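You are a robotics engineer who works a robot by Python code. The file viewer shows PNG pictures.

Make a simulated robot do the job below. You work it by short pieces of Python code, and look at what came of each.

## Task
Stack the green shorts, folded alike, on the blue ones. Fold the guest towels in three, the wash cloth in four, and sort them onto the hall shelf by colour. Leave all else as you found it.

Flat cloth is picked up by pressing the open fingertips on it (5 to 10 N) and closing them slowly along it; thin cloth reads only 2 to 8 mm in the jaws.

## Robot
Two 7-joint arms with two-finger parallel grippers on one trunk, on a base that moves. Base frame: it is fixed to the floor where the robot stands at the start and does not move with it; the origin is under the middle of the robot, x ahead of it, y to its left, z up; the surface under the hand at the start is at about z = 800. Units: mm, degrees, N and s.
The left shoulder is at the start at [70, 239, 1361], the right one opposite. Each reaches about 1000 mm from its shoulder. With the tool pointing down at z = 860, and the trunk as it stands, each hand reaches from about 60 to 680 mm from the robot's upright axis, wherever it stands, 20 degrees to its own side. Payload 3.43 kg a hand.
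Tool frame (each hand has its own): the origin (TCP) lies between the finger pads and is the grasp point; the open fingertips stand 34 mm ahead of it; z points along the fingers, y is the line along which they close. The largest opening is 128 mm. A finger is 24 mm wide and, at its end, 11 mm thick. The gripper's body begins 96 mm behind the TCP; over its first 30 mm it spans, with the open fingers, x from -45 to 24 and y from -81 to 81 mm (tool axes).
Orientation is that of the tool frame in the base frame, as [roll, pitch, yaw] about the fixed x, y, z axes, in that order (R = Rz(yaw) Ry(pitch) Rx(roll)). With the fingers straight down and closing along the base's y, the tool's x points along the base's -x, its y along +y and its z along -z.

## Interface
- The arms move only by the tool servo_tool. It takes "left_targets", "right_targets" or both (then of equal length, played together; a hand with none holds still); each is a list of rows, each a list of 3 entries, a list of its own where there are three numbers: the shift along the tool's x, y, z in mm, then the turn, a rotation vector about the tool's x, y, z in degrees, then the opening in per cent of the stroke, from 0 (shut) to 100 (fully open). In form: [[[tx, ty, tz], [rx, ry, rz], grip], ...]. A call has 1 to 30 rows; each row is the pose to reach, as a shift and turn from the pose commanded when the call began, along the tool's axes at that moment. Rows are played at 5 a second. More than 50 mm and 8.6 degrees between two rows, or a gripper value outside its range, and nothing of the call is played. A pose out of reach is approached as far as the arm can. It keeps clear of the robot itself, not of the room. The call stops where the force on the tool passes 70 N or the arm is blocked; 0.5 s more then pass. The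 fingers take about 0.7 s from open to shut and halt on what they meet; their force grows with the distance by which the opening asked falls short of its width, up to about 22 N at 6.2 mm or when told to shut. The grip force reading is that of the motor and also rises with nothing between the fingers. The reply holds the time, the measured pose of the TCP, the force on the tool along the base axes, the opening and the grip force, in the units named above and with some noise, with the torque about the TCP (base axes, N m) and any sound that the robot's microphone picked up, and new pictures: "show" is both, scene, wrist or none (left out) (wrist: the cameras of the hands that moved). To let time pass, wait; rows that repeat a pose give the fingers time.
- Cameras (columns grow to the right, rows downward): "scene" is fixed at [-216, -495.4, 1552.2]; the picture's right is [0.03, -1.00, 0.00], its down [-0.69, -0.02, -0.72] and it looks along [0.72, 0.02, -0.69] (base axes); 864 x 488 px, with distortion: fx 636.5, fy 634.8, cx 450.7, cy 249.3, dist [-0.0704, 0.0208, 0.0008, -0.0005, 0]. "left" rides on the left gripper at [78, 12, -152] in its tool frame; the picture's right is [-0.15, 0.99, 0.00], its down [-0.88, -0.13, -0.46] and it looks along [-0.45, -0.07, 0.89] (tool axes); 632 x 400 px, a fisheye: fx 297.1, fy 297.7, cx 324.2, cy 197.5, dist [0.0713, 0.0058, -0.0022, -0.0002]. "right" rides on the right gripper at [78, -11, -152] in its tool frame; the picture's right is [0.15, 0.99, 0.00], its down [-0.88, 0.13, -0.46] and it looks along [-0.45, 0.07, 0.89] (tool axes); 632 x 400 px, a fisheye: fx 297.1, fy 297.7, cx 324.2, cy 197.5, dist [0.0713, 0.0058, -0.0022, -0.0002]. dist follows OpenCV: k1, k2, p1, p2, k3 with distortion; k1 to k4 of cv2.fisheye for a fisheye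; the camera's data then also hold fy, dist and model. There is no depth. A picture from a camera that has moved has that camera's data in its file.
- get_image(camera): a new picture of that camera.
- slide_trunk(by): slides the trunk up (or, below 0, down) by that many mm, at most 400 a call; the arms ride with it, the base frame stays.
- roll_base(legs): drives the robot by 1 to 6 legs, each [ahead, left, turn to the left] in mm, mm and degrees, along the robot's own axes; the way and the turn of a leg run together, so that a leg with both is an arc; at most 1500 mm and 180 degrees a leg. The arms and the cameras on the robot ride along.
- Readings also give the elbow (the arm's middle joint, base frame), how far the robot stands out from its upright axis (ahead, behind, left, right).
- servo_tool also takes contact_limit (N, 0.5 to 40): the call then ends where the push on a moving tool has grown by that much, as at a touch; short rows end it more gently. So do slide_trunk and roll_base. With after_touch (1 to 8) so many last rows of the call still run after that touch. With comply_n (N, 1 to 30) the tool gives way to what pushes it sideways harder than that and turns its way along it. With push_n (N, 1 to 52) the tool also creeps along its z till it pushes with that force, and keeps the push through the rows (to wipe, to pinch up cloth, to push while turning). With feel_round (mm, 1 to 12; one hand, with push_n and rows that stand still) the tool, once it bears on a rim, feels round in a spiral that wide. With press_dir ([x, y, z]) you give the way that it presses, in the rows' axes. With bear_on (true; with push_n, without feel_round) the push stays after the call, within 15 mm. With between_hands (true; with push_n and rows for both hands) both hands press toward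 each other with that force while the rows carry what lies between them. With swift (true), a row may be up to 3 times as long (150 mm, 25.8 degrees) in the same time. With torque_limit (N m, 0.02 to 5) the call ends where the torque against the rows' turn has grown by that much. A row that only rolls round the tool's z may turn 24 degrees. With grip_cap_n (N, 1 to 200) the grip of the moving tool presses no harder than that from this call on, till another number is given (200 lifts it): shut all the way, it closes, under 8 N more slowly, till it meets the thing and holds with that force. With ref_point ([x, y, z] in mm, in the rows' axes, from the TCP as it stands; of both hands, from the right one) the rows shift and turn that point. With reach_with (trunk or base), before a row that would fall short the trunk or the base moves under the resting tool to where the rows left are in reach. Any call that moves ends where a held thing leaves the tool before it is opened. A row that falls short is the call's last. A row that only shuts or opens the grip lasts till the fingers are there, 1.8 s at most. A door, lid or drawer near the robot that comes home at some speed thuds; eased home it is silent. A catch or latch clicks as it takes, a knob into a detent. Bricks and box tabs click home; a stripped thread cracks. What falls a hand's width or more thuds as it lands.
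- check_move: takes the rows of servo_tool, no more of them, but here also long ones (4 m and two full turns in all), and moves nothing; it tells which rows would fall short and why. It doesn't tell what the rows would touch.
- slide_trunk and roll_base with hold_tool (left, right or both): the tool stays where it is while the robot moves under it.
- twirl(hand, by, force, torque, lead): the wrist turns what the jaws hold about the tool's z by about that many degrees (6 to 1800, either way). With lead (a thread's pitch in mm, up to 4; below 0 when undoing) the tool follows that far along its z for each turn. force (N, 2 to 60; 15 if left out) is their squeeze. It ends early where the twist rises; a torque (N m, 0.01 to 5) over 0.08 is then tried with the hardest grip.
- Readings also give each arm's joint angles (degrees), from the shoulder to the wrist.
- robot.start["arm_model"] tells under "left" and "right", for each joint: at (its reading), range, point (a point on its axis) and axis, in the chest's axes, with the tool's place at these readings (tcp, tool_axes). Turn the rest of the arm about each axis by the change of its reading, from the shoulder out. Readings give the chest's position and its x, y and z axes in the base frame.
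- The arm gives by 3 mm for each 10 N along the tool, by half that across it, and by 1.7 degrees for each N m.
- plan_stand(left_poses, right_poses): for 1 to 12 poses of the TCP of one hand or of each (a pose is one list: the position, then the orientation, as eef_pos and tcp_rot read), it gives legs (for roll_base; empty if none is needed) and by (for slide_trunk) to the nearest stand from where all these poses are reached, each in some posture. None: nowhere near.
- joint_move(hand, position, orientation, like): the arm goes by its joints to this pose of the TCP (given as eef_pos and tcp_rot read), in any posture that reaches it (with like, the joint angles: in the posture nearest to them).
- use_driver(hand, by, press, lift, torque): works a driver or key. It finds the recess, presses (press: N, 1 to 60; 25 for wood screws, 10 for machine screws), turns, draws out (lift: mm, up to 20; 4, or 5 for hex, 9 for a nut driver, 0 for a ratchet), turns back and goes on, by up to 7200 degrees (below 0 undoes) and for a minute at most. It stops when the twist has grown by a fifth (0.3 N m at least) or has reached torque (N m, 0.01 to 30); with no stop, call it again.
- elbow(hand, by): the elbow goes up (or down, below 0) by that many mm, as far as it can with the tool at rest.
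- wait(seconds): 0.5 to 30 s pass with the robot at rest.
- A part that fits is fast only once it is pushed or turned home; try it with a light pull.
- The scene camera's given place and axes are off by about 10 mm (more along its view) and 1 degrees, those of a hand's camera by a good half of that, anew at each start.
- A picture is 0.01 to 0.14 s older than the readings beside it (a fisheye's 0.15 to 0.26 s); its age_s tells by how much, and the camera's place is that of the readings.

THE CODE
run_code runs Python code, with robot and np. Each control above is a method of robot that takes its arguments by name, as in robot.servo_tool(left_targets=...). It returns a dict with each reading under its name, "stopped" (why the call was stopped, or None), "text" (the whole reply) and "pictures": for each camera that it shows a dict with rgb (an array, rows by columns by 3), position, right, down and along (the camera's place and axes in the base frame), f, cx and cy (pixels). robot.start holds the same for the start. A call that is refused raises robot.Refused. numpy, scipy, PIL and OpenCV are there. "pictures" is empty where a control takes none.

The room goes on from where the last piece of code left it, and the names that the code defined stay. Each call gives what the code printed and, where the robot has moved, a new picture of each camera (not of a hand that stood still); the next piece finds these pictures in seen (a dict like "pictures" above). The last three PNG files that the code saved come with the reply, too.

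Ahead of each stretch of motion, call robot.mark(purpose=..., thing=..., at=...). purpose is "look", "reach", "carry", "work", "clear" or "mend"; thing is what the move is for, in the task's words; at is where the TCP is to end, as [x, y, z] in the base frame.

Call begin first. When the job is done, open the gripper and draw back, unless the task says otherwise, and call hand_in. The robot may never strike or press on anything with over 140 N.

Request:
begin()

```text
The code runs in /workdir/runs/start0.
time_s: 0.0
left_eef_pos: [602.2, -35.7, 923.4]
left_tcp_rot: [179.9, -0.1, 180.0]
left_force: [1.3, 0.4, 0.4]
left_wrist_torque: [-0.02, 0.03, -0.01]
left_opening: 128.0
left_grasp_force: 0.0
left_joint angles: [38.5, -6.6, -36.7, 81.1, 19.3, -115.1, 41.9]
left_elbow: [355.3, 169.3, 1046.5]
right_eef_pos: [379.1, -573.4, 1013.5]
right_tcp_rot: [-180.0, -0.1, -180.0]
right_force: [0.5, 0.2, -0.8]
right_wrist_torque: [0.01, 0.0, -0.04]
right_opening: 127.9
right_grasp_force: 0.1
right_joint angles: [-10.4, 105.4, -23.2, 116.9, 89.0, -53.1, 25.5]
right_elbow: [114.7, -656.1, 1456.6]
trunk travel left (down, up): [-841.0, 99.0]
robot x, y, heading: [-1.2, -3.5, -0.1]
stands out: [660.0, 299.0, 302.0, 737.0]
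chest position: [4.8, -3.8, 1360.3]
chest axes: [[1.0, 0.0, -0.0031], [0.0, 1.0, 0.0025], [0.0031, -0.0025, 1.0]]
at 0 s; pictures: scene, right, left
```

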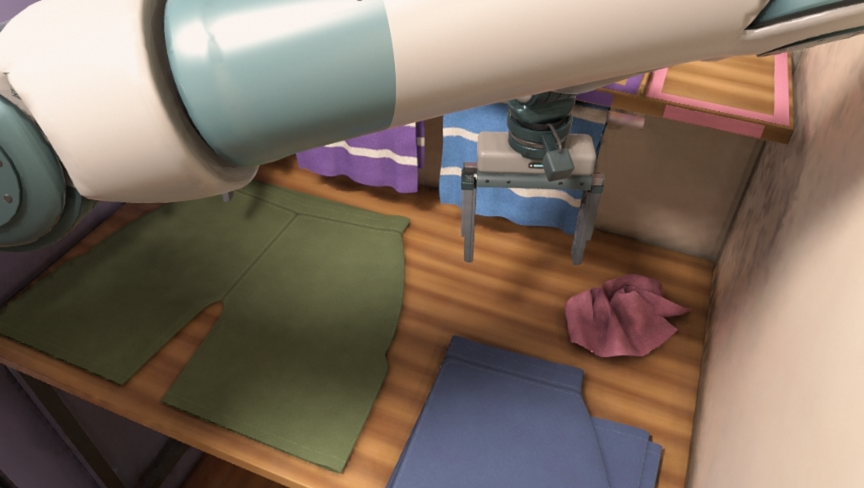

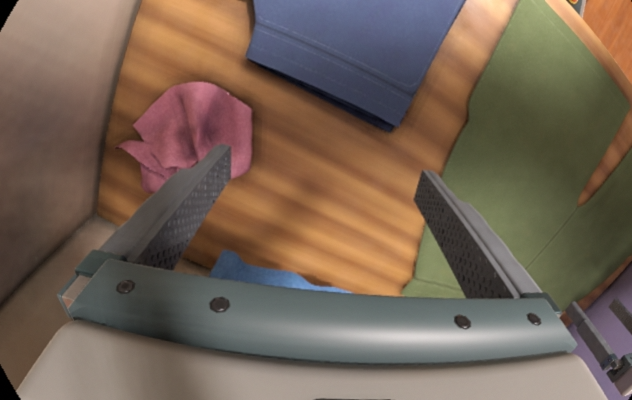

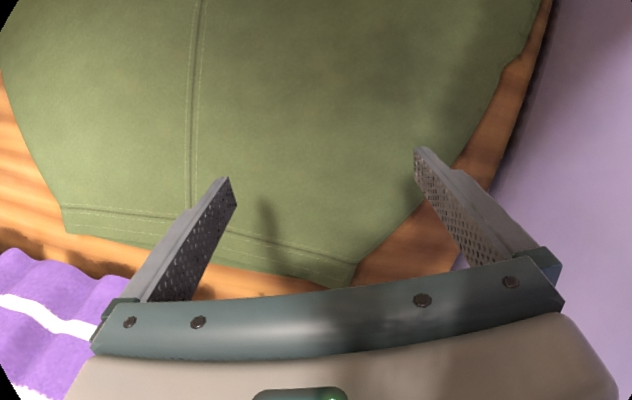

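```python
import pprint, os
s=robot.start
for k,v in s.items():
    if k not in('pictures','text'): print(k, v)
for k,p in s['pictures'].items():
    print(k,{a:(b if a!='rgb' else b.shape) for a,b in p.items()})
print(os.listdir('.'))
from PIL import Image
Image.fromarray(s['pictures']['scene']['rgb']).resize((1728,976),Image.LANCZOS).save('s.png')
```

```text
stopped None
time_s 0.0
left_eef_pos [602.2, -35.7, 923.4]
left_tcp_rot [179.9, -0.1, 180.0]
left_force [1.3, 0.4, 0.4]
left_wrist_torque [-0.02, 0.03, -0.01]
left_opening 128.0
left_grasp_force 0.0
left_joint angles [38.5, -6.6, -36.7, 81.1, 19.3, -115.1, 41.9]
left_elbow [355.3, 169.3, 1046.5]
right_eef_pos [379.1, -573.4, 1013.5]
right_tcp_rot [-180.0, -0.1, -180.0]
right_force [0.5, 0.2, -0.8]
right_wrist_torque [0.01, 0.0, -0.04]
right_opening 127.9
right_grasp_force 0.1
right_joint angles [-10.4, 105.4, -23.2, 116.9, 89.0, -53.1, 25.5]
right_elbow [114.7, -656.1, 1456.6]
trunk travel left (down, up) [-841.0, 99.0]
robot x, y, heading [-1.2, -3.5, -0.1]
stands out [660.0, 299.0, 302.0, 737.0]
chest position [4.8, -3.8, 1360.3]
chest axes [[1.0, 0.0, -0.0031], [0.0, 1.0, 0.0025], [0.0031, -0.0025, 1.0]]
arm_model {'left': {'at': [38.53, -6.62, -36.65, 81.09, 19.32, -115.12, 41.88], 'range': [[-66.0, 170.0], [-23.0, 147.0], [-147.0, 147.0], [2.0, 144.0], [-164.0, 164.0], [-115.0, 115.0], [-172.0, 172.0]], 'point': [[65.8, 166.7, 0.2], [65.8, 242.8, 0.0], [145.7, 227.8, -99.6], [351.0, 173.3, -313.8], [440.5, 107.6, -295.3], [594.3, -30.3, -196.8], [594.6, -30.5, -251.8]], 'axis': [[0.0, -1.0, 0.0025], [0.7803, 0.0015, 0.6254], [-0.6212, 0.1172, 0.7748], [-0.5237, -0.7976, -0.2992], [-0.6722, 0.6026, -0.4301], [-0.6673, -0.7448, -0.0006], [-0.005, 0.0037, 1.0]], 'slides': [False, False, False, False, False, False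, False], 'tcp': [595.5, -31.2, -432.8], 'tool_axes': [[-1.0, -0.0003, -0.005], [-0.0003, 1.0, -0.0037], [0.005, -0.0037, -1.0]]}, 'right': {'at': [-10.4, 105.36, -23.17, 116.87, 89.03, -53.14, 25.49], 'range': [[-66.0, 170.0], [-23.0, 147.0], [-147.0, 147.0], [2.0, 144.0], [-164.0, 164.0], [-115.0, 115.0], [-172.0, 172.0]], 'point': [[65.8, -159.9, 1.0], [65.8, -236.1, 1.2], [71.9, -359.9, 35.0], [113.3, -652.3, 96.3], [205.2, -645.2, 31.8], [371.3, -567.0, -105.0], [371.6, -567.2, -160.0]], 'axis': [[0.0, -1.0, 0.0025], [-0.9841, 0.0004, 0.1776], [0.047, -0.9636, 0.2631], [0.5446, 0.2455, 0.8019], [0.7257, 0.3414, -0.5974], [0.4296, -0.903, 0.0057], [0.0052, -0.0039, -1.0]], 'slides': [False, False, False, False, False, False, False], 'tcp': [372.5, -567.9, -341.0], 'tool_axes': [[-1.0, 0.0008, -0.0052], [0.0008, 1.0, -0.0039], [0.0052, -0.0039, -1.0]]}}
scene {'position': array([-216. , -495.4, 1552.2]), 'right': array([ 0.0254, -0.9997,  0.    ]), 'down': array([-0.6892, -0.0175, -0.7244]), 'along': array([ 0.7241,  0.0184, -0.6894]), 'f': 636.5, 'cx': 450.7, 'cy': 249.3, 'fy': 634.8, 'dist': array([-0.0704,  0.0208,  0.0008, -0.0005,  0.    ]), 'model': 'radial', 'age_s': 0.042, 'rgb': (488, 864, 3)}
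right {'position': array([ 301.9, -585.3, 1165.7]), 'right': array([-0.1447,  0.9894,  0.0022]), 'down': array([0.8814, 0.1279, 0.4549]), 'along': array([ 0.4498,  0.0678, -0.8906]), 'f': 297.1, 'cx': 324.2, 'cy': 197.5, 'fy': 297.7, 'dist': array([ 0.0713,  0.0058, -0.0022, -0.0002]), 'model': 'fisheye', 'age_s': 0.238, 'rgb': (400, 632, 3)}
left {'position': array([ 523.5,  -24.2, 1076.4]), 'right': array([1.461e-01, 9.893e-01, 8.000e-04]), 'down': array([ 0.8814, -0.1305,  0.454 ]), 'along': array([ 0.4492, -0.0656, -0.891 ]), 'f': 297.1, 'cx': 324.2, 'cy': 197.5, 'fy': 297.7, 'dist': array([ 0.0713,  0.0058, -0.0022, -0.0002]), 'model': 'fisheye', 'age_s': 0.192, 'rgb': (400, 632, 3)}
['now.json', '.link', '.new', '.mark', '.shown', 'printed.txt', 'pics']
at 0 s; pictures: s.png
```

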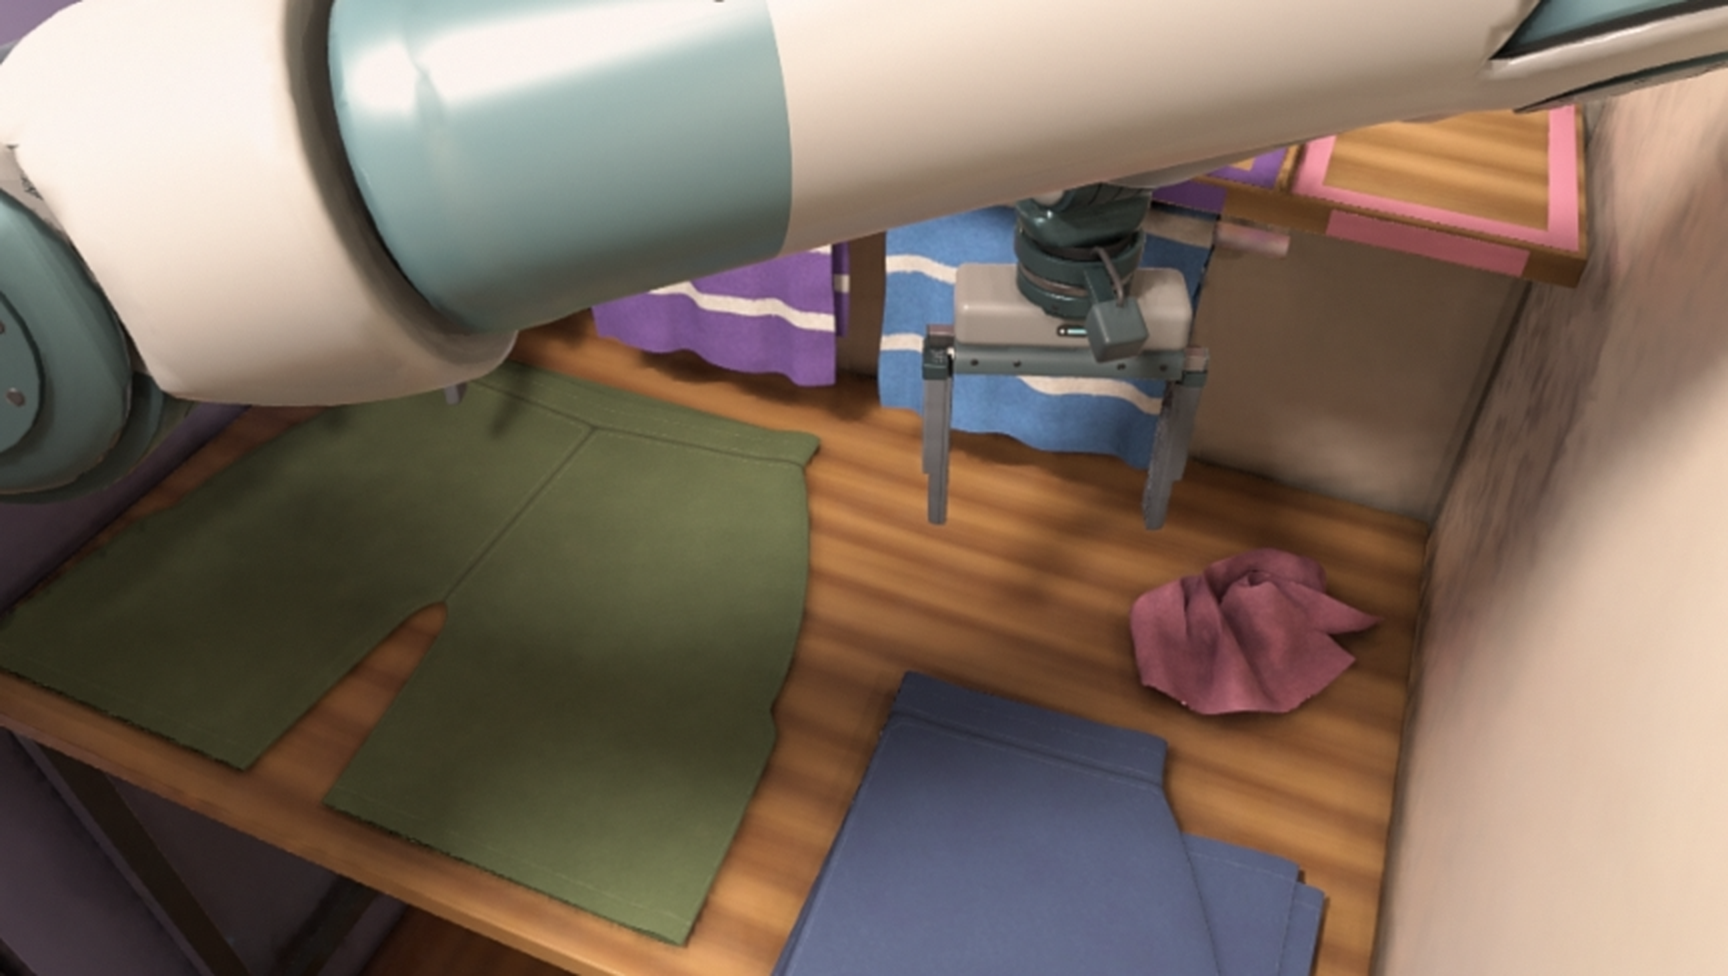

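```python
import cv2, json
from PIL import Image, ImageDraw
from scipy.spatial.transform import Rotation as Rot
def proj(p,P):
    P=np.asarray(P,float); d=P-p['position']
    x=d@p['right']; y=d@p['down']; z=d@p['along']
    k=p['dist']
    if p['model']=='fisheye':
        r=np.hypot(x,y); th=np.arctan2(r,z)
        td=th*(1+k[0]*th**2+k[1]*th**4+k[2]*th**6+k[3]*th**8)
        sc=td/np.maximum(r,1e-9)
        u=p['f']*x*sc+p['cx']; v=p['fy']*y*sc+p['cy']; ok=th<1.45
    else:
        zz=np.where(z>1,z,1); a=x/zz;b=y/zz;r2=a*a+b*b
        f=1+k[0]*r2+k[1]*r2**2+k[4]*r2**3
        u=p['f']*(a*f+2*k[2]*a*b+k[3]*(r2+2*a*a))+p['cx']; v=p['fy']*(b*f+k[2]*(r2+2*b*b)+2*k[3]*a*b)+p['cy']; ok=(z>1)&(r2<1.5)
    return np.stack([np.where(ok,u,-1e4),np.where(ok,v,-1e4)],-1)
def ray(p,u,v):
    K=np.array([[p['f'],0,p['cx']],[0,p['fy'],p['cy']],[0,0,1.]])
    pt=np.array([[[u,v]]],float)
    if p['model']=='fisheye':
        xd=(u-p['cx'])/p['f']; yd=(v-p['cy'])/p['fy']; td=np.hypot(xd,yd); k=p['dist']; th=td
        for _ in range(30):
            th=th-(th*(1+k[0]*th**2+k[1]*th**4+k[2]*th**6+k[3]*th**8)-td)/(1+3*k[0]*th**2+5*k[1]*th**4+7*k[2]*th**6+9*k[3]*th**8)
        c=np.array([np.sin(th)*xd/max(td,1e-9),np.sin(th)*yd/max(td,1e-9),np.cos(th)])
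    else:
        a=cv2.undistortPoints(pt,K,np.array(p['dist']))[0,0]; c=np.array([a[0],a[1],1.]); c/=np.linalg.norm(c)
    return c[0]*p['right']+c[1]*p['down']+c[2]*p['along']
def hit(p,u,v,z=800):
    d=ray(p,u,v); return p['position']+d*(z-p['position'][2])/d[2]
def tri(obs):
    A=np.zeros((3,3));b=np.zeros(3)
    for p,u,v in obs:
        d=ray(p,u,v);M=np.eye(3)-np.outer(d,d);A+=M;b+=M@p['position']
    X=np.linalg.solve(A,b)
    return X,[np.round(proj(p,X)-[u,v],1) for p,u,v in obs]
def ortho(p,z=800,xr=(0,1000),yr=(-1000,400),res=1.0,grid=100):
    xs=np.arange(xr[1],xr[0],-res); ys=np.arange(yr[1],yr[0],-res)
    X,Y=np.meshgrid(xs,ys,indexing='ij')
    uv=proj(p,np.stack([X,Y,np.full_like(X,z)],-1)).astype(np.float32)
    im=cv2.remap(p['rgb'],uv[...,0],uv[...,1],cv2.INTER_CUBIC)
    im=Image.fromarray(im); d=ImageDraw.Draw(im,'RGBA')
    if grid:
        for x in np.arange(np.ceil(xr[0]/grid)*grid,xr[1],grid):
            r=(xr[1]-x)/res; d.line([(0,r),(im.width,r)],fill=(255,255,255,70)); d.text((2,r),str(int(x)),fill=(255,255,0,255))
        for y in np.arange(np.ceil(yr[0]/grid)*grid,yr[1],grid):
            c=(yr[1]-y)/res; d.line([(c,0),(c,im.height)],fill=(255,255,255,70)); d.text((c+2,2),str(int(y)),fill=(255,255,0,255))
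    return im
P0=robot.start['pictures']
for k in P0: ortho(P0[k]).save(k+'_o.png')
```

```text
at 0 s; pictures: scene_o.png, right_o.png, left_o.png
```

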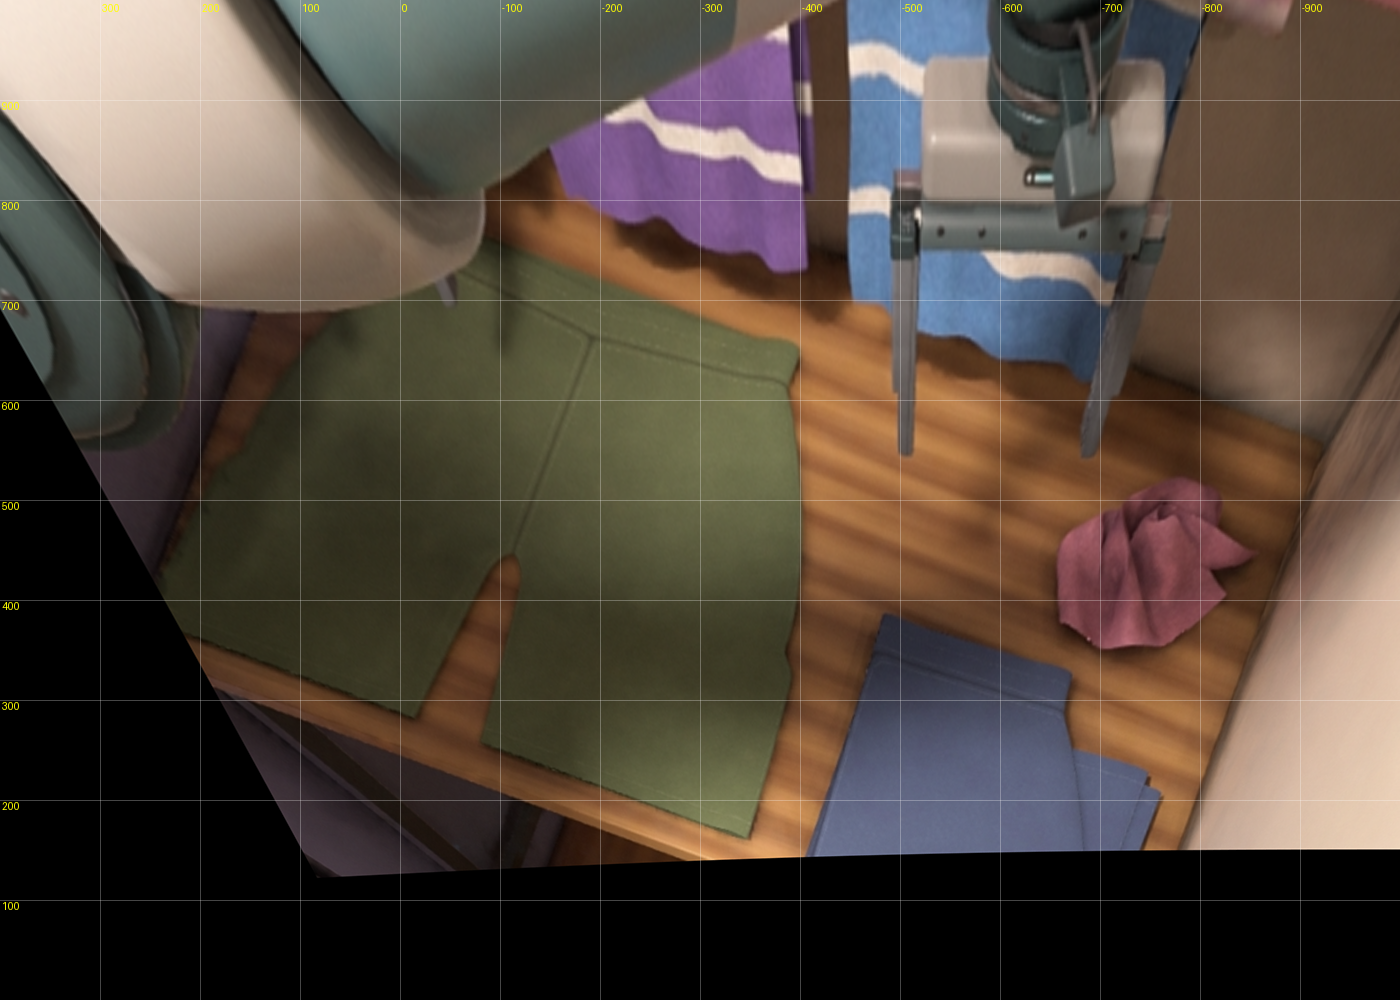

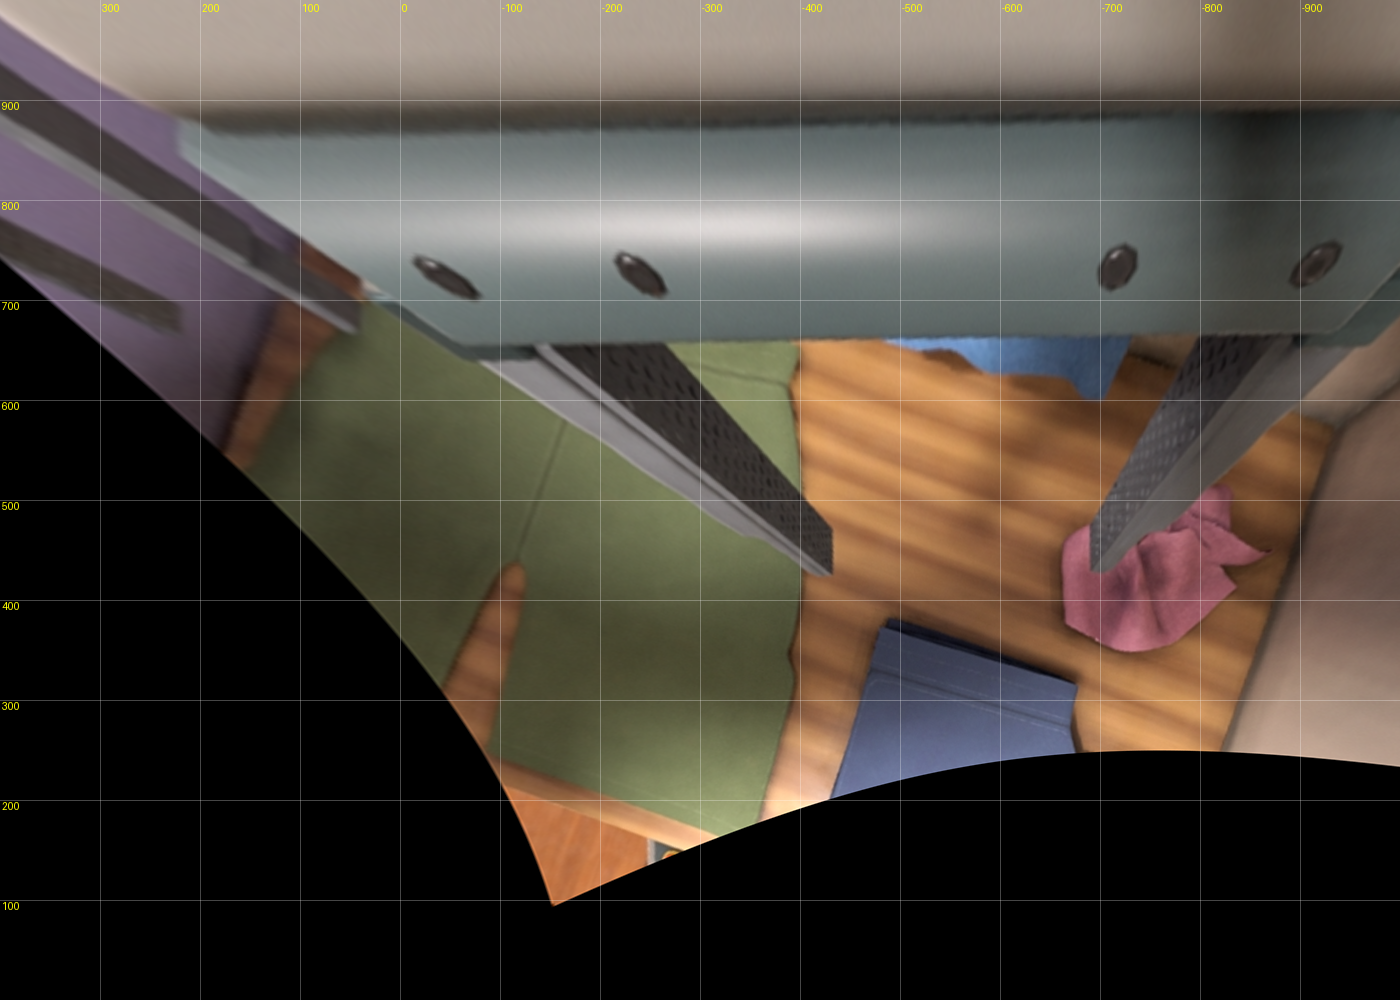

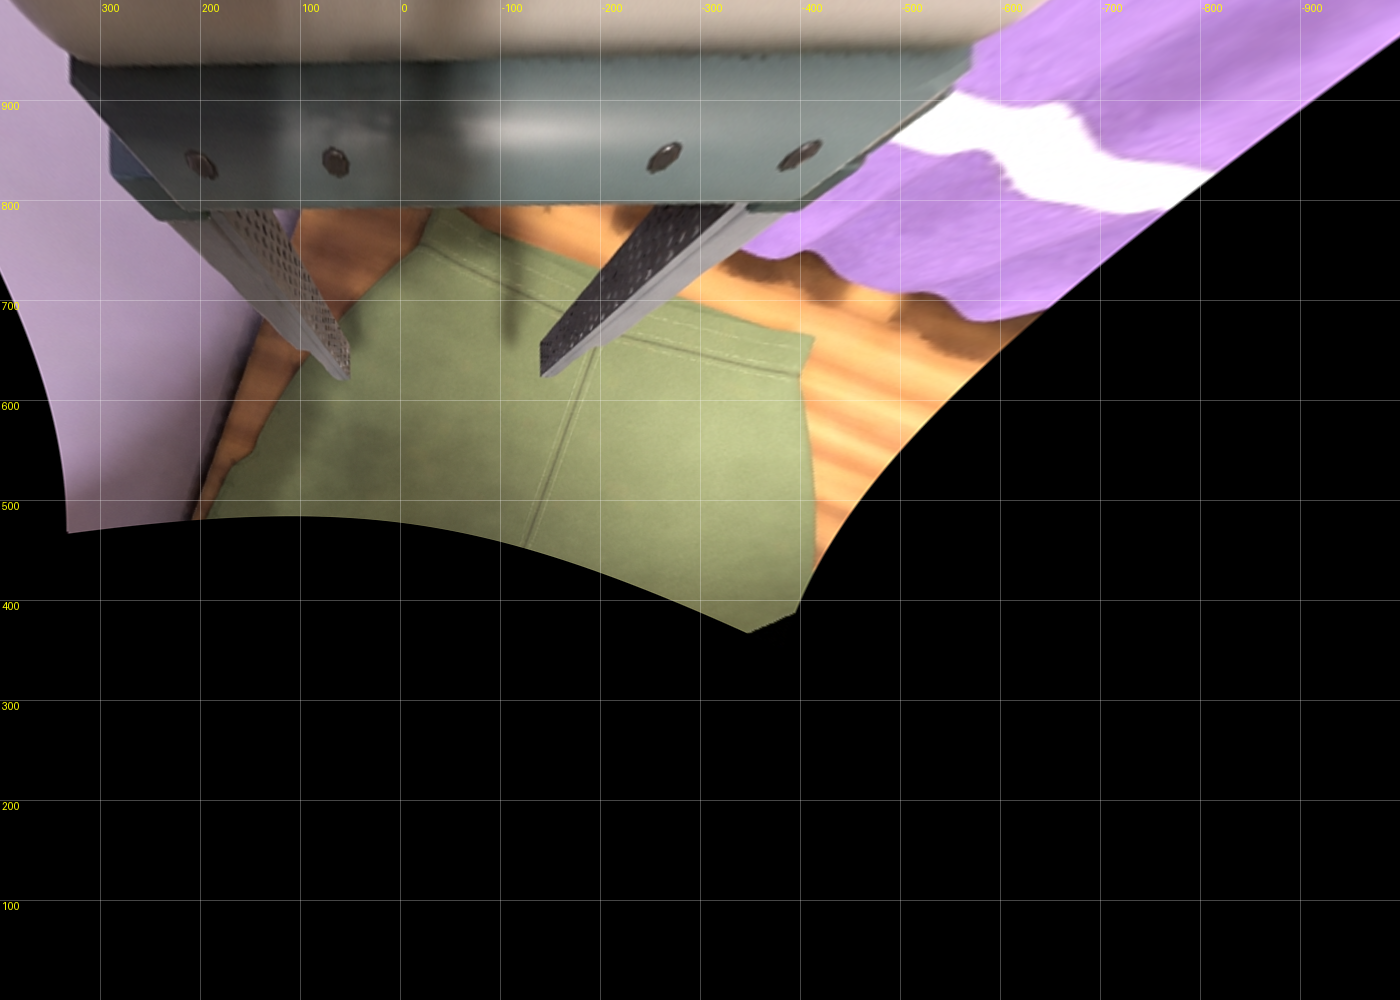

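```python
import time
TH=np.radians(-19.3)
RT=Rot.from_euler('z',TH).as_matrix()   # table->base
def T2B(p): return np.asarray(p,float)@RT.T
def B2T(p): return np.asarray(p,float)@RT
def tcam(p):
    q=dict(p)
    for k in('position','right','down','along'): q[k]=B2T(p[k])
    return q
def hitax(p,u,v,ax,val):
    d=ray(p,u,v); return p['position']+d*(val-p['position'][ax])/d[ax]
S=tcam(P0['scene']); Rr=tcam(P0['right']); L=tcam(P0['left'])
print(S['position'])
for n,uv in dict(fe1=(0,357),fe2=(270,479),back_r=(713,262),back1=(600,232),back2=(430,187),rw=(685,487),lw=(0,305),lw2=(122,204)).items(): print(n,hit(S,*uv).round())
for n,uv in dict(shelf_top=(793,129),shelf_bot=(789,143),shelf_wall=(765,142),shelf_far=(792,55)).items(): print(n,hitax(S,*uv,1,-685).round())
ortho(S,xr=(100,1000),yr=(-800,500)).save('a.png')
im=Image.fromarray(P0['right']['rgb']).resize((1580,1000),Image.LANCZOS); im.save('b.png')
im=Image.fromarray(P0['left']['rgb']).resize((1580,1000),Image.LANCZOS); im.save('c.png')
```

```text
[ -40.12417539 -538.95010024 1552.2       ]
fe1 [241. 289. 800.]
fe2 [ 227. -195.  800.]
back_r [ 828. -687.  800.]
back1 [ 834. -491.  800.]
back2 [ 847. -160.  800.]
rw [ 400. -685.  800.]
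lw [319. 376. 800.]
lw2 [596. 366. 800.]
shelf_top [ 652. -685. 1171.]
shelf_bot [ 643. -685. 1158.]
shelf_wall [ 781. -685. 1073.]
shelf_far [ 825. -685. 1181.]
at 0 s; pictures: a.png, b.png, c.png
```

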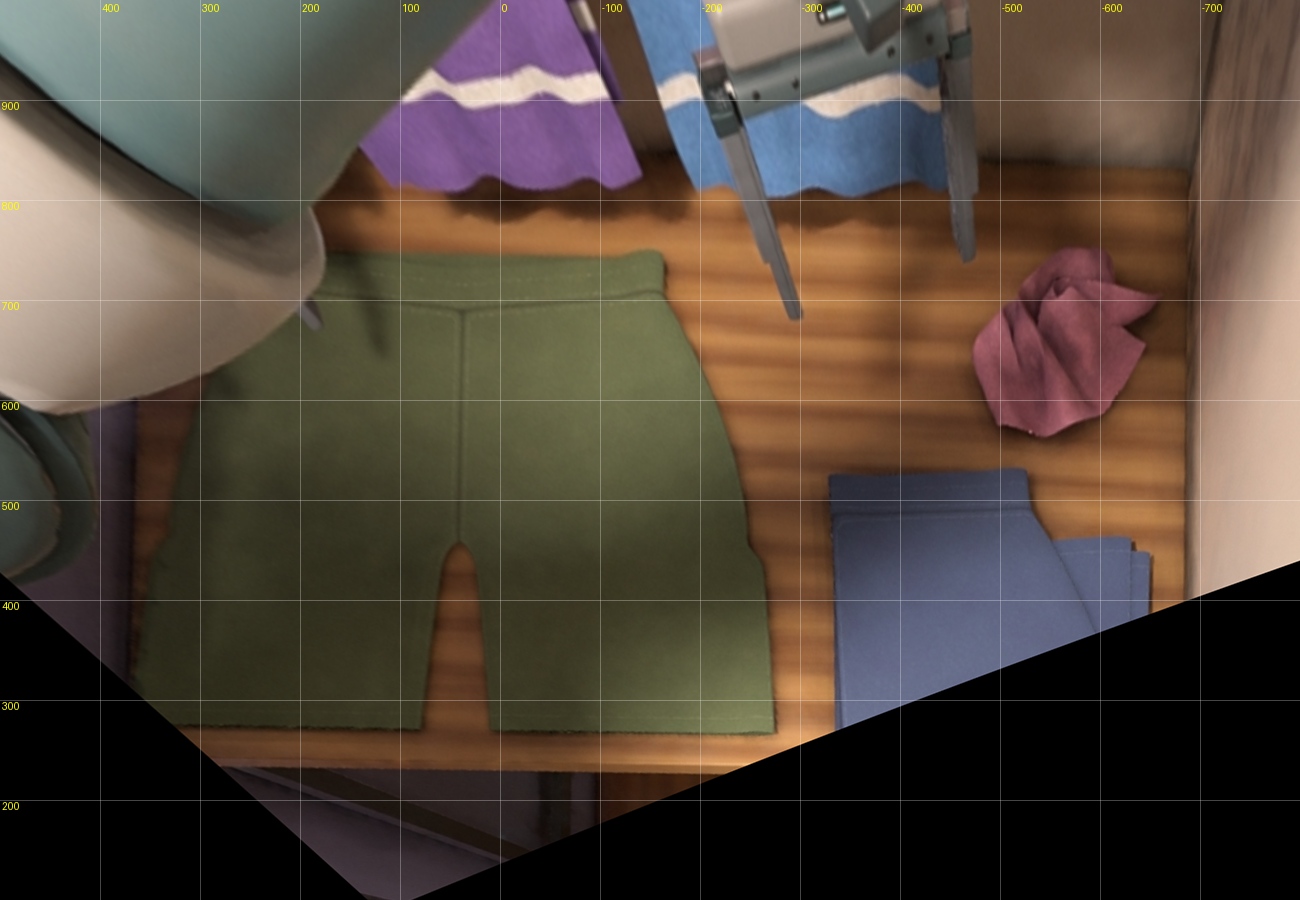

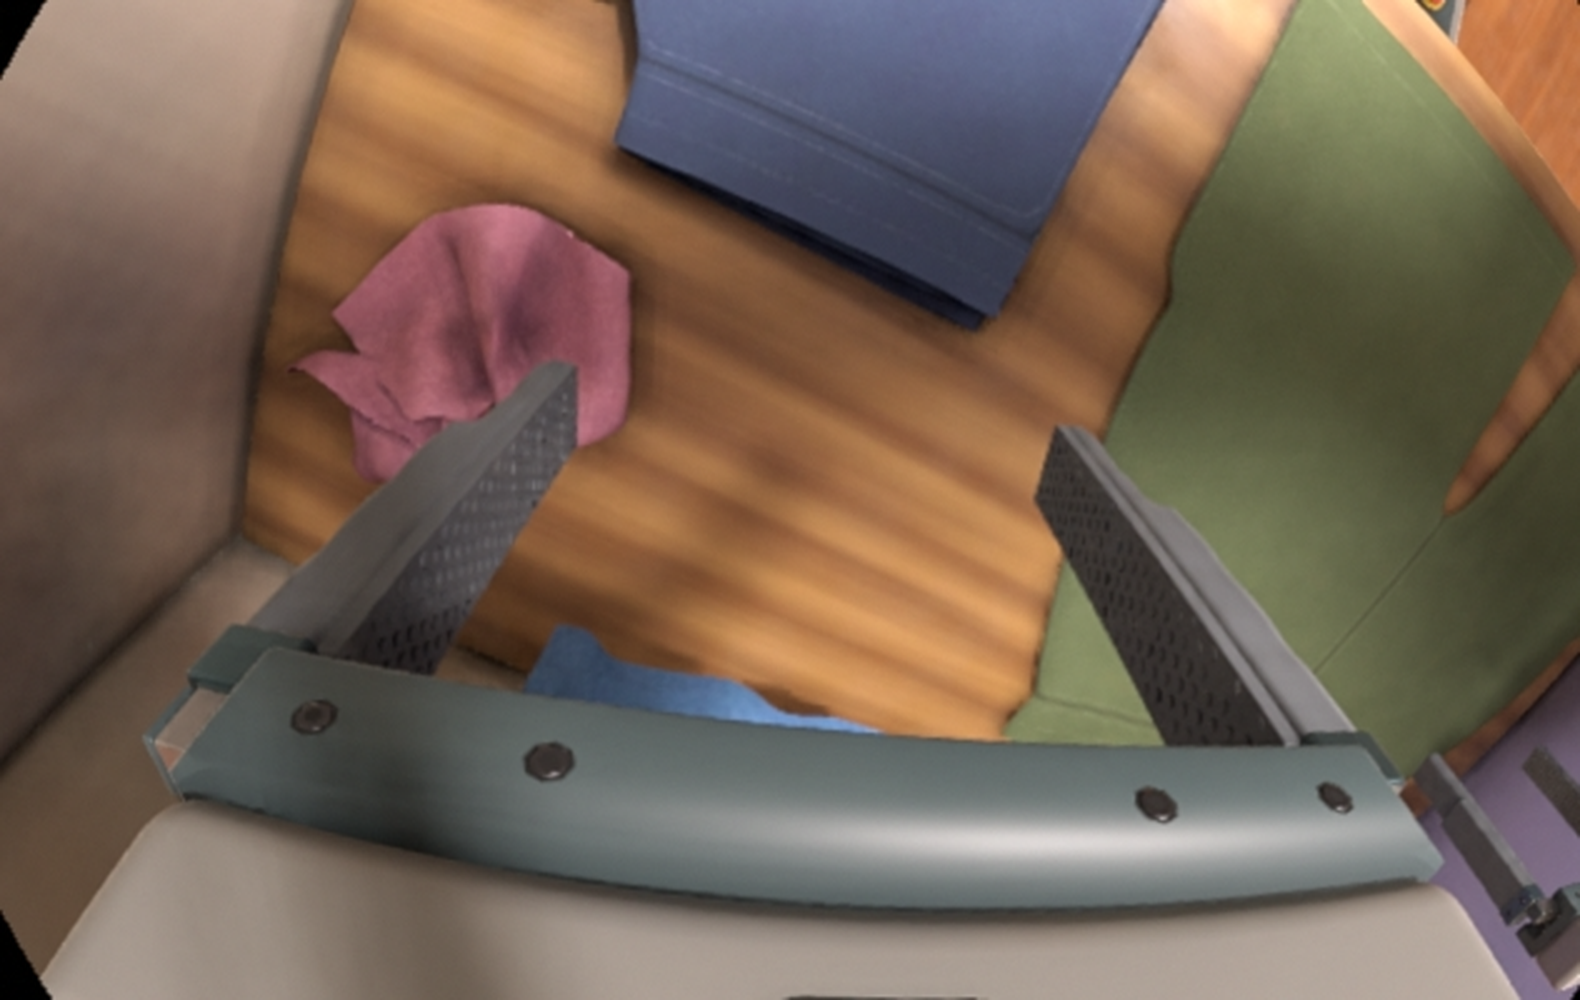

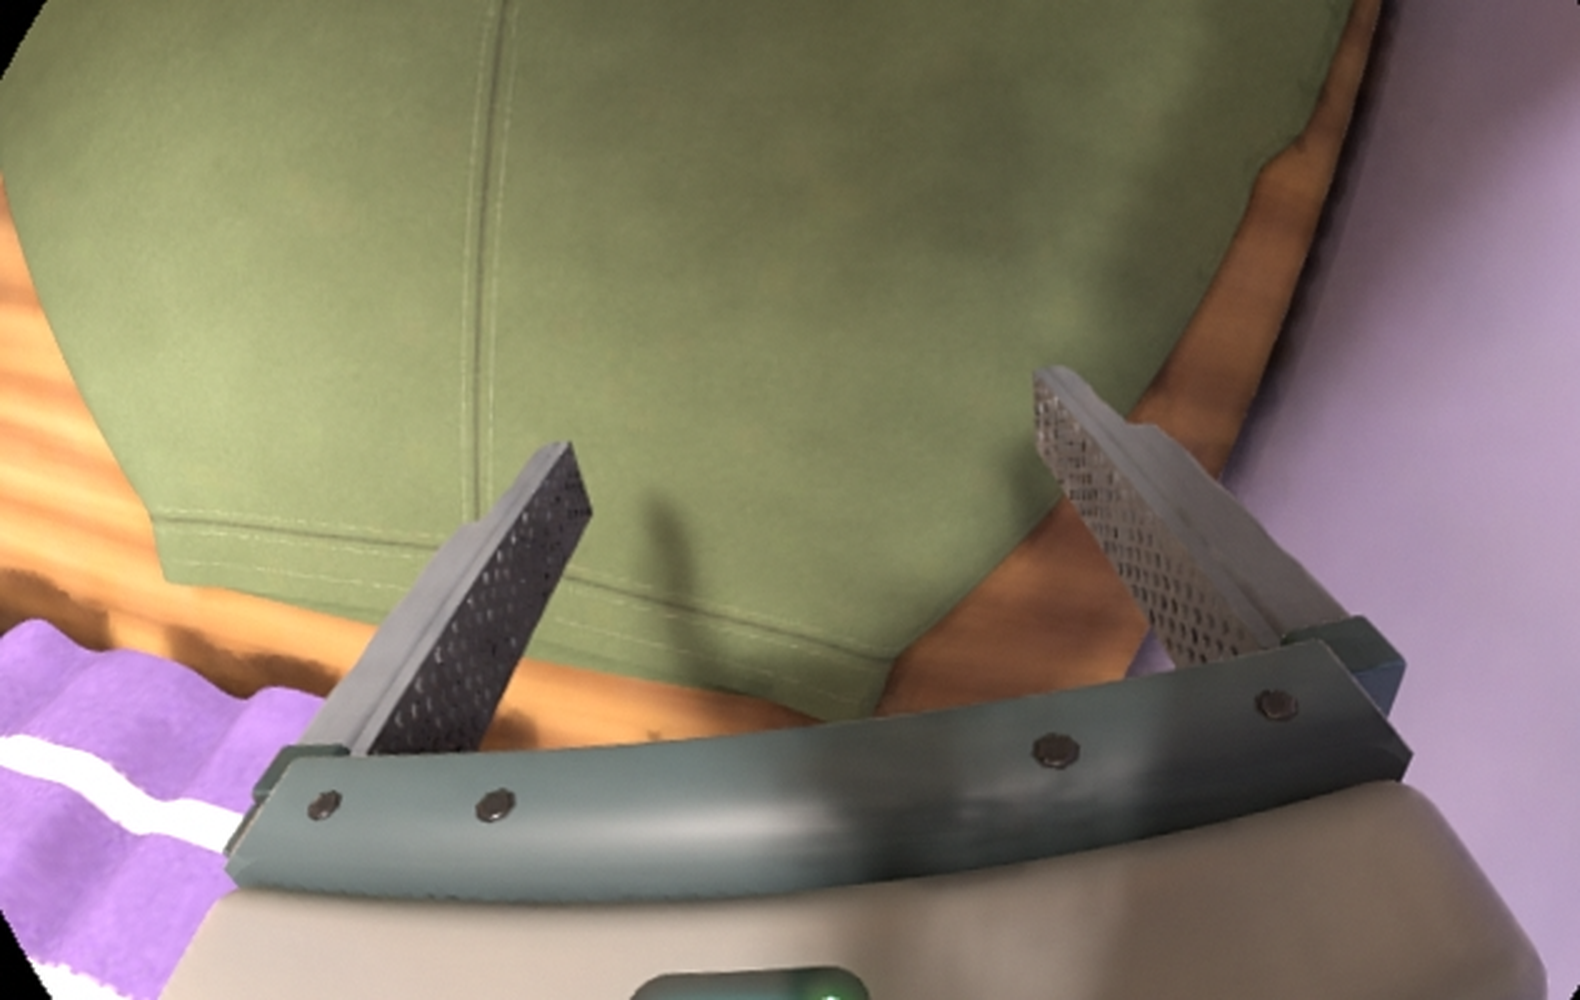

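```python
def crop(p,box,s=5,gain=1.0):
    a=p['rgb'][box[1]:box[3],box[0]:box[2]].astype(float)*gain
    return Image.fromarray(a.clip(0,255).astype('uint8')).resize(((box[2]-box[0])*s,(box[3]-box[1])*s),Image.BICUBIC)
ims=[robot.get_image(camera='scene') for i in range(4)]
print(ims[0].keys())
def pic(r,c): 
    return r['pictures'][c]
A=dict(pic(ims[0],'scene')); A['rgb']=np.mean([pic(r,'scene')['rgb'] for r in ims],0).astype('uint8')
crop(A,(370,320,700,488),5,1.6).save('a.png')
crop(A,(540,30,830,200),5,1.2).save('b.png')
crop(A,(0,330,400,488),4,2.0).save('c.png')
```

```text
dict_keys(['stopped', 'text', 'taken', 'pictures'])
at 0 s; pictures: a.png, b.png, c.png
```

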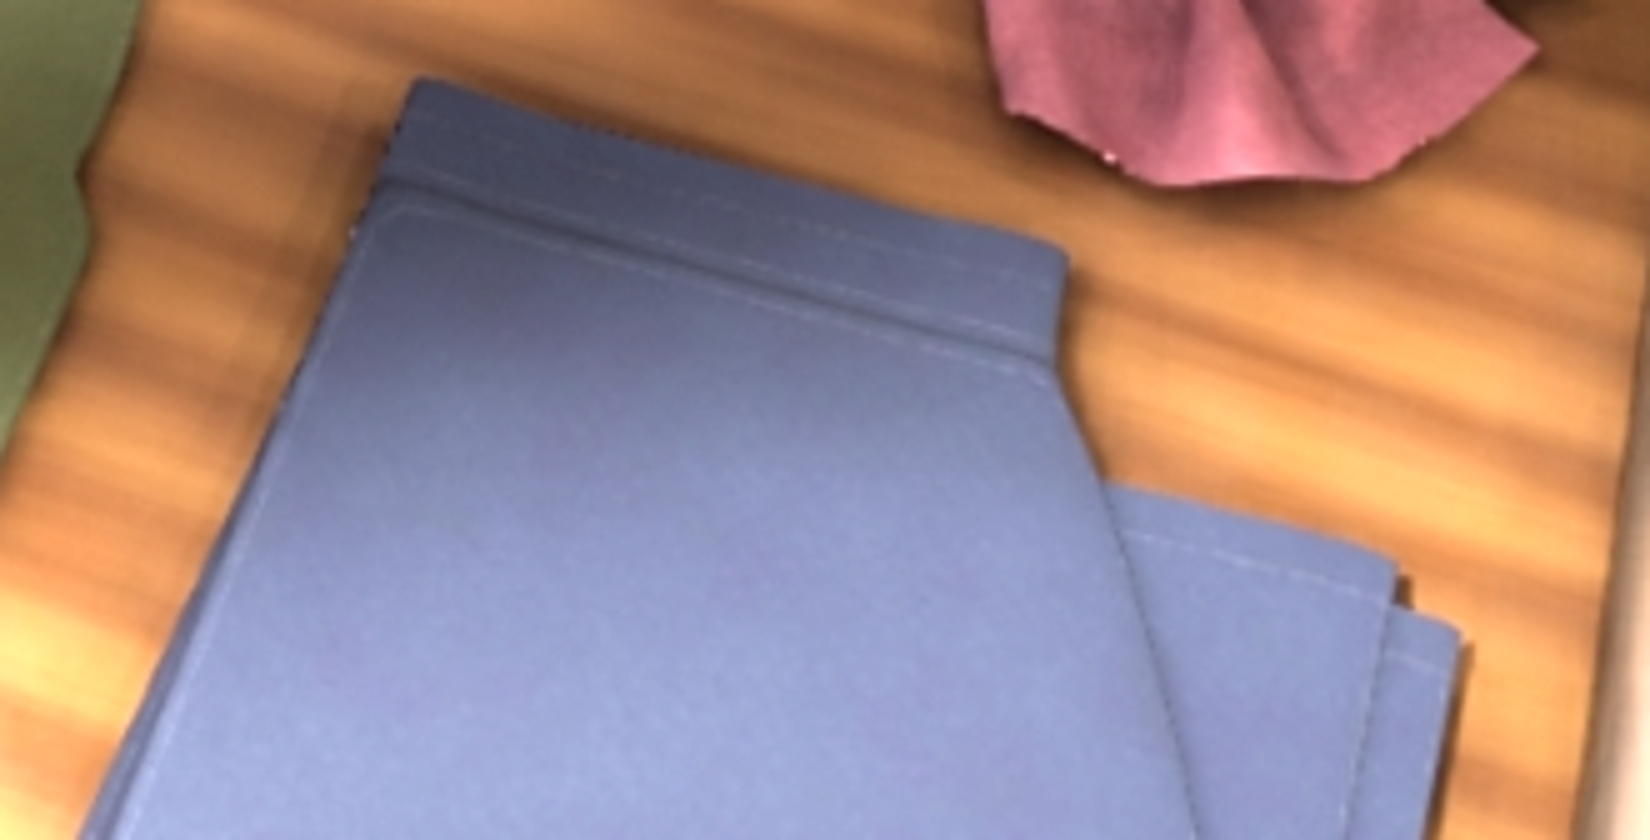

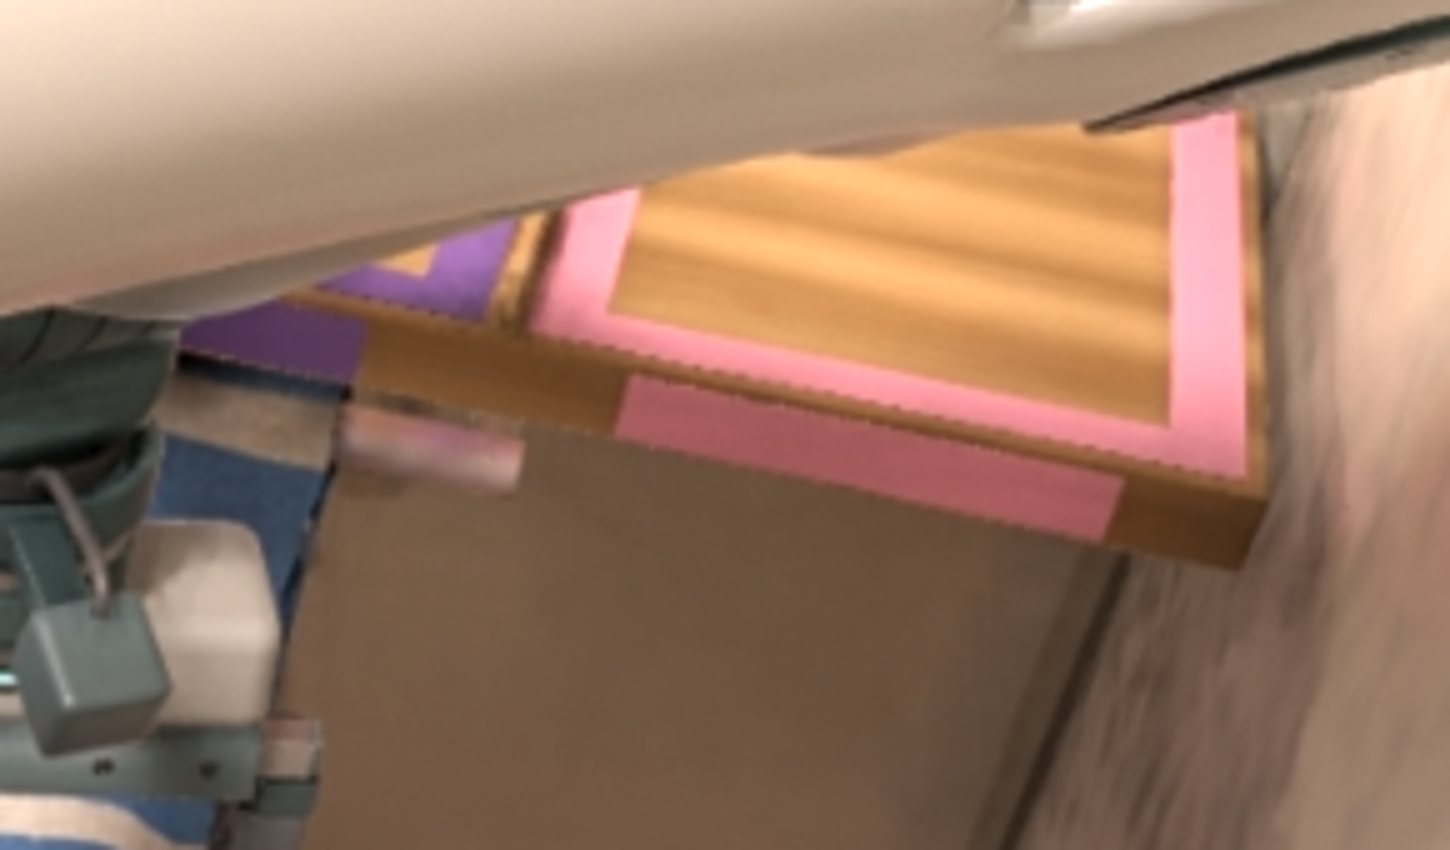

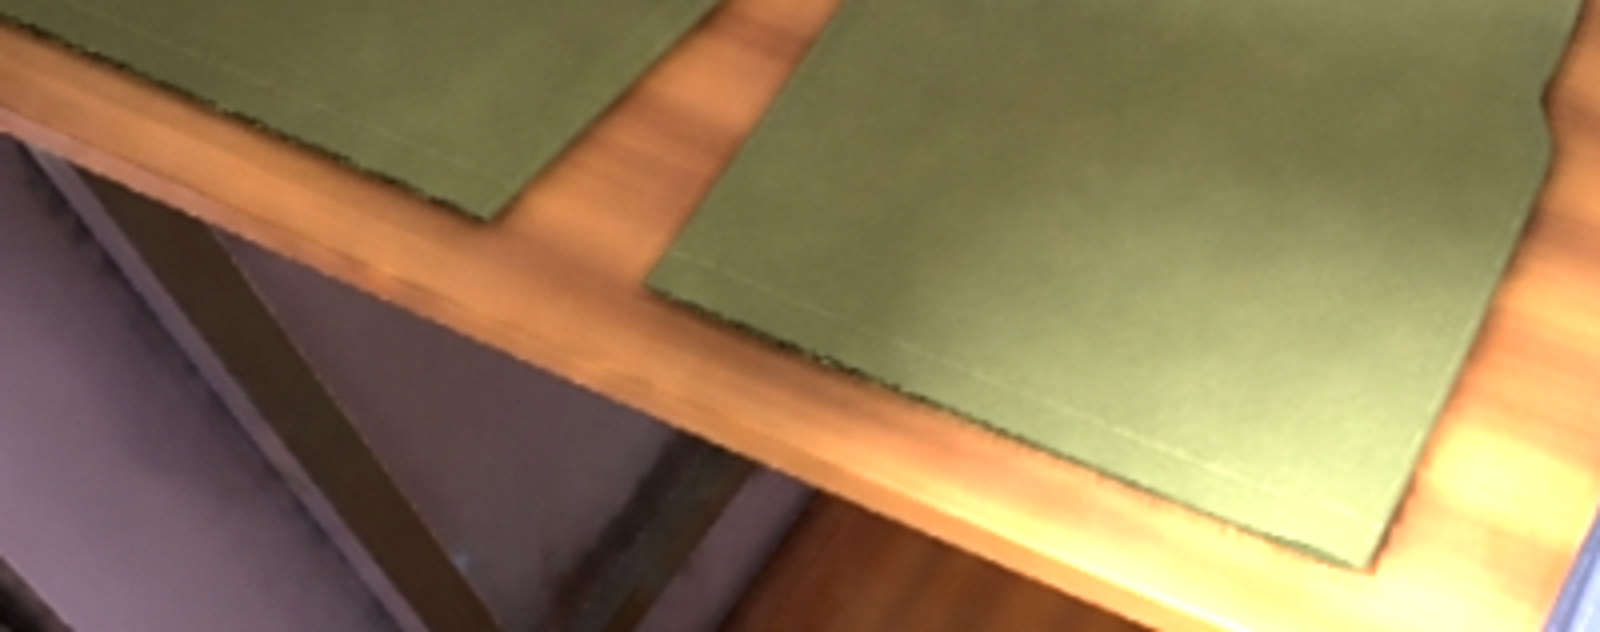

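```python
from scipy.optimize import least_squares
AM=robot.start['arm_model']
def rpy(r): return Rot.from_euler('xyz',r,degrees=True).as_matrix()
def fk(side,q):
    m=AM[side]; R=np.eye(3); t=np.zeros(3); pts=[];axs=[]
    for i in range(7):
        a=np.array(m['axis'][i]);a/=np.linalg.norm(a);p=np.array(m['point'][i])
        pts.append(R@p+t);axs.append(R@a)
        Ri=Rot.from_rotvec(a*np.radians(q[i]-m['at'][i])).as_matrix()
        t=t+R@(p-Ri@p);R=R@Ri
    return np.array(pts),np.array(axs),R@np.array(m['tcp'])+t,R@np.array(m['tool_axes']).T
for sd in('left','right'):
    p,a,t,R=fk(sd,np.zeros(7)); print(sd,p.round(),a.round(2),t.round(),R.round(2),sep='\n')
st=robot.start
for sd,obs in (('right',[(577,367),(577,445),(1057,427),(1036,497)]),('left',[(570,441),(592,512),(1034,372),(1036,453)])):
    R=rpy(st[sd+'_tcp_rot']);t=np.array(st[sd+'_eef_pos'])
    pts=np.array([[12,-64,34],[-12,-64,34],[12,64,34],[-12,64,34]])@R.T+t
    print(sd,proj(P0[sd],pts).round(1),(np.array(obs)+.5)/2.5-.5)
    print(proj(P0['scene'],pts).round(1))
for uv in[(0,487),(0,400),(60,487)]: print(hitax(S,*uv,1,367).round())
print(hit(S,182,487,0),hit(S,203,455,0))
crop(A,(440,150,620,280),8).save('a.png')
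```

```text
left
[[  66.  167.    0.]
 [  66.  243.    0.]
 [  66.  243. -129.]
 [ 100.  242. -428.]
 [  67.  241. -536.]
 [  68.  241. -765.]
 [  68.  241. -820.]]
[[ 0. -1.  0.]
 [ 1. -0.  0.]
 [-0.  0.  1.]
 [-0. -1.  0.]
 [-0.  0.  1.]
 [-0. -1.  0.]
 [-0.  0.  1.]]
[   69.   240. -1001.]
[[-1.  0.  0.]
 [ 0.  1. -0.]
 [-0. -0. -1.]]
right
[[  66. -160.    1.]
 [  66. -236.    1.]
 [  66. -236. -127.]
 [ 100. -237. -427.]
 [  67. -237. -535.]
 [  68. -238. -764.]
 [  68. -238. -819.]]
[[ 0. -1.  0.]
 [-1. -0. -0.]
 [ 0. -0. -1.]
 [ 0. -1.  0.]
 [ 0. -0. -1.]
 [-0. -1.  0.]
 [ 0. -0. -1.]]
[   69.  -239. -1000.]
[[-1.  0.  0.]
 [ 0.  1. -0.]
 [-0. -0. -1.]]
right [[232.1 146.5]
 [231.5 179.2]
 [418.3 172.1]
 [409.3 202.4]] [[230.5 146.5]
 [230.5 177.7]
 [422.5 170.5]
 [414.1 198.5]]
[[572.9 261.4]
 [570.8 248.6]
 [473.1 259.6]
 [473.1 246.8]]
left [[231.  174. ]
 [239.9 204.1]
 [416.  148.3]
 [416.6 180.7]] [[227.7 176.1]
 [236.5 204.5]
 [413.3 148.5]
 [414.1 180.9]]
[[224.8 199.9]
 [228.8 191. ]
 [150.3 199. ]
 [155.5 190.1]]
[137. 367. 517.]
[227. 367. 661.]
[205. 367. 389.]
[407.50519583 370.64125664   0.        ] [503.50292504 374.56462888   0.        ]
at 0 s; pictures: a.png
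```

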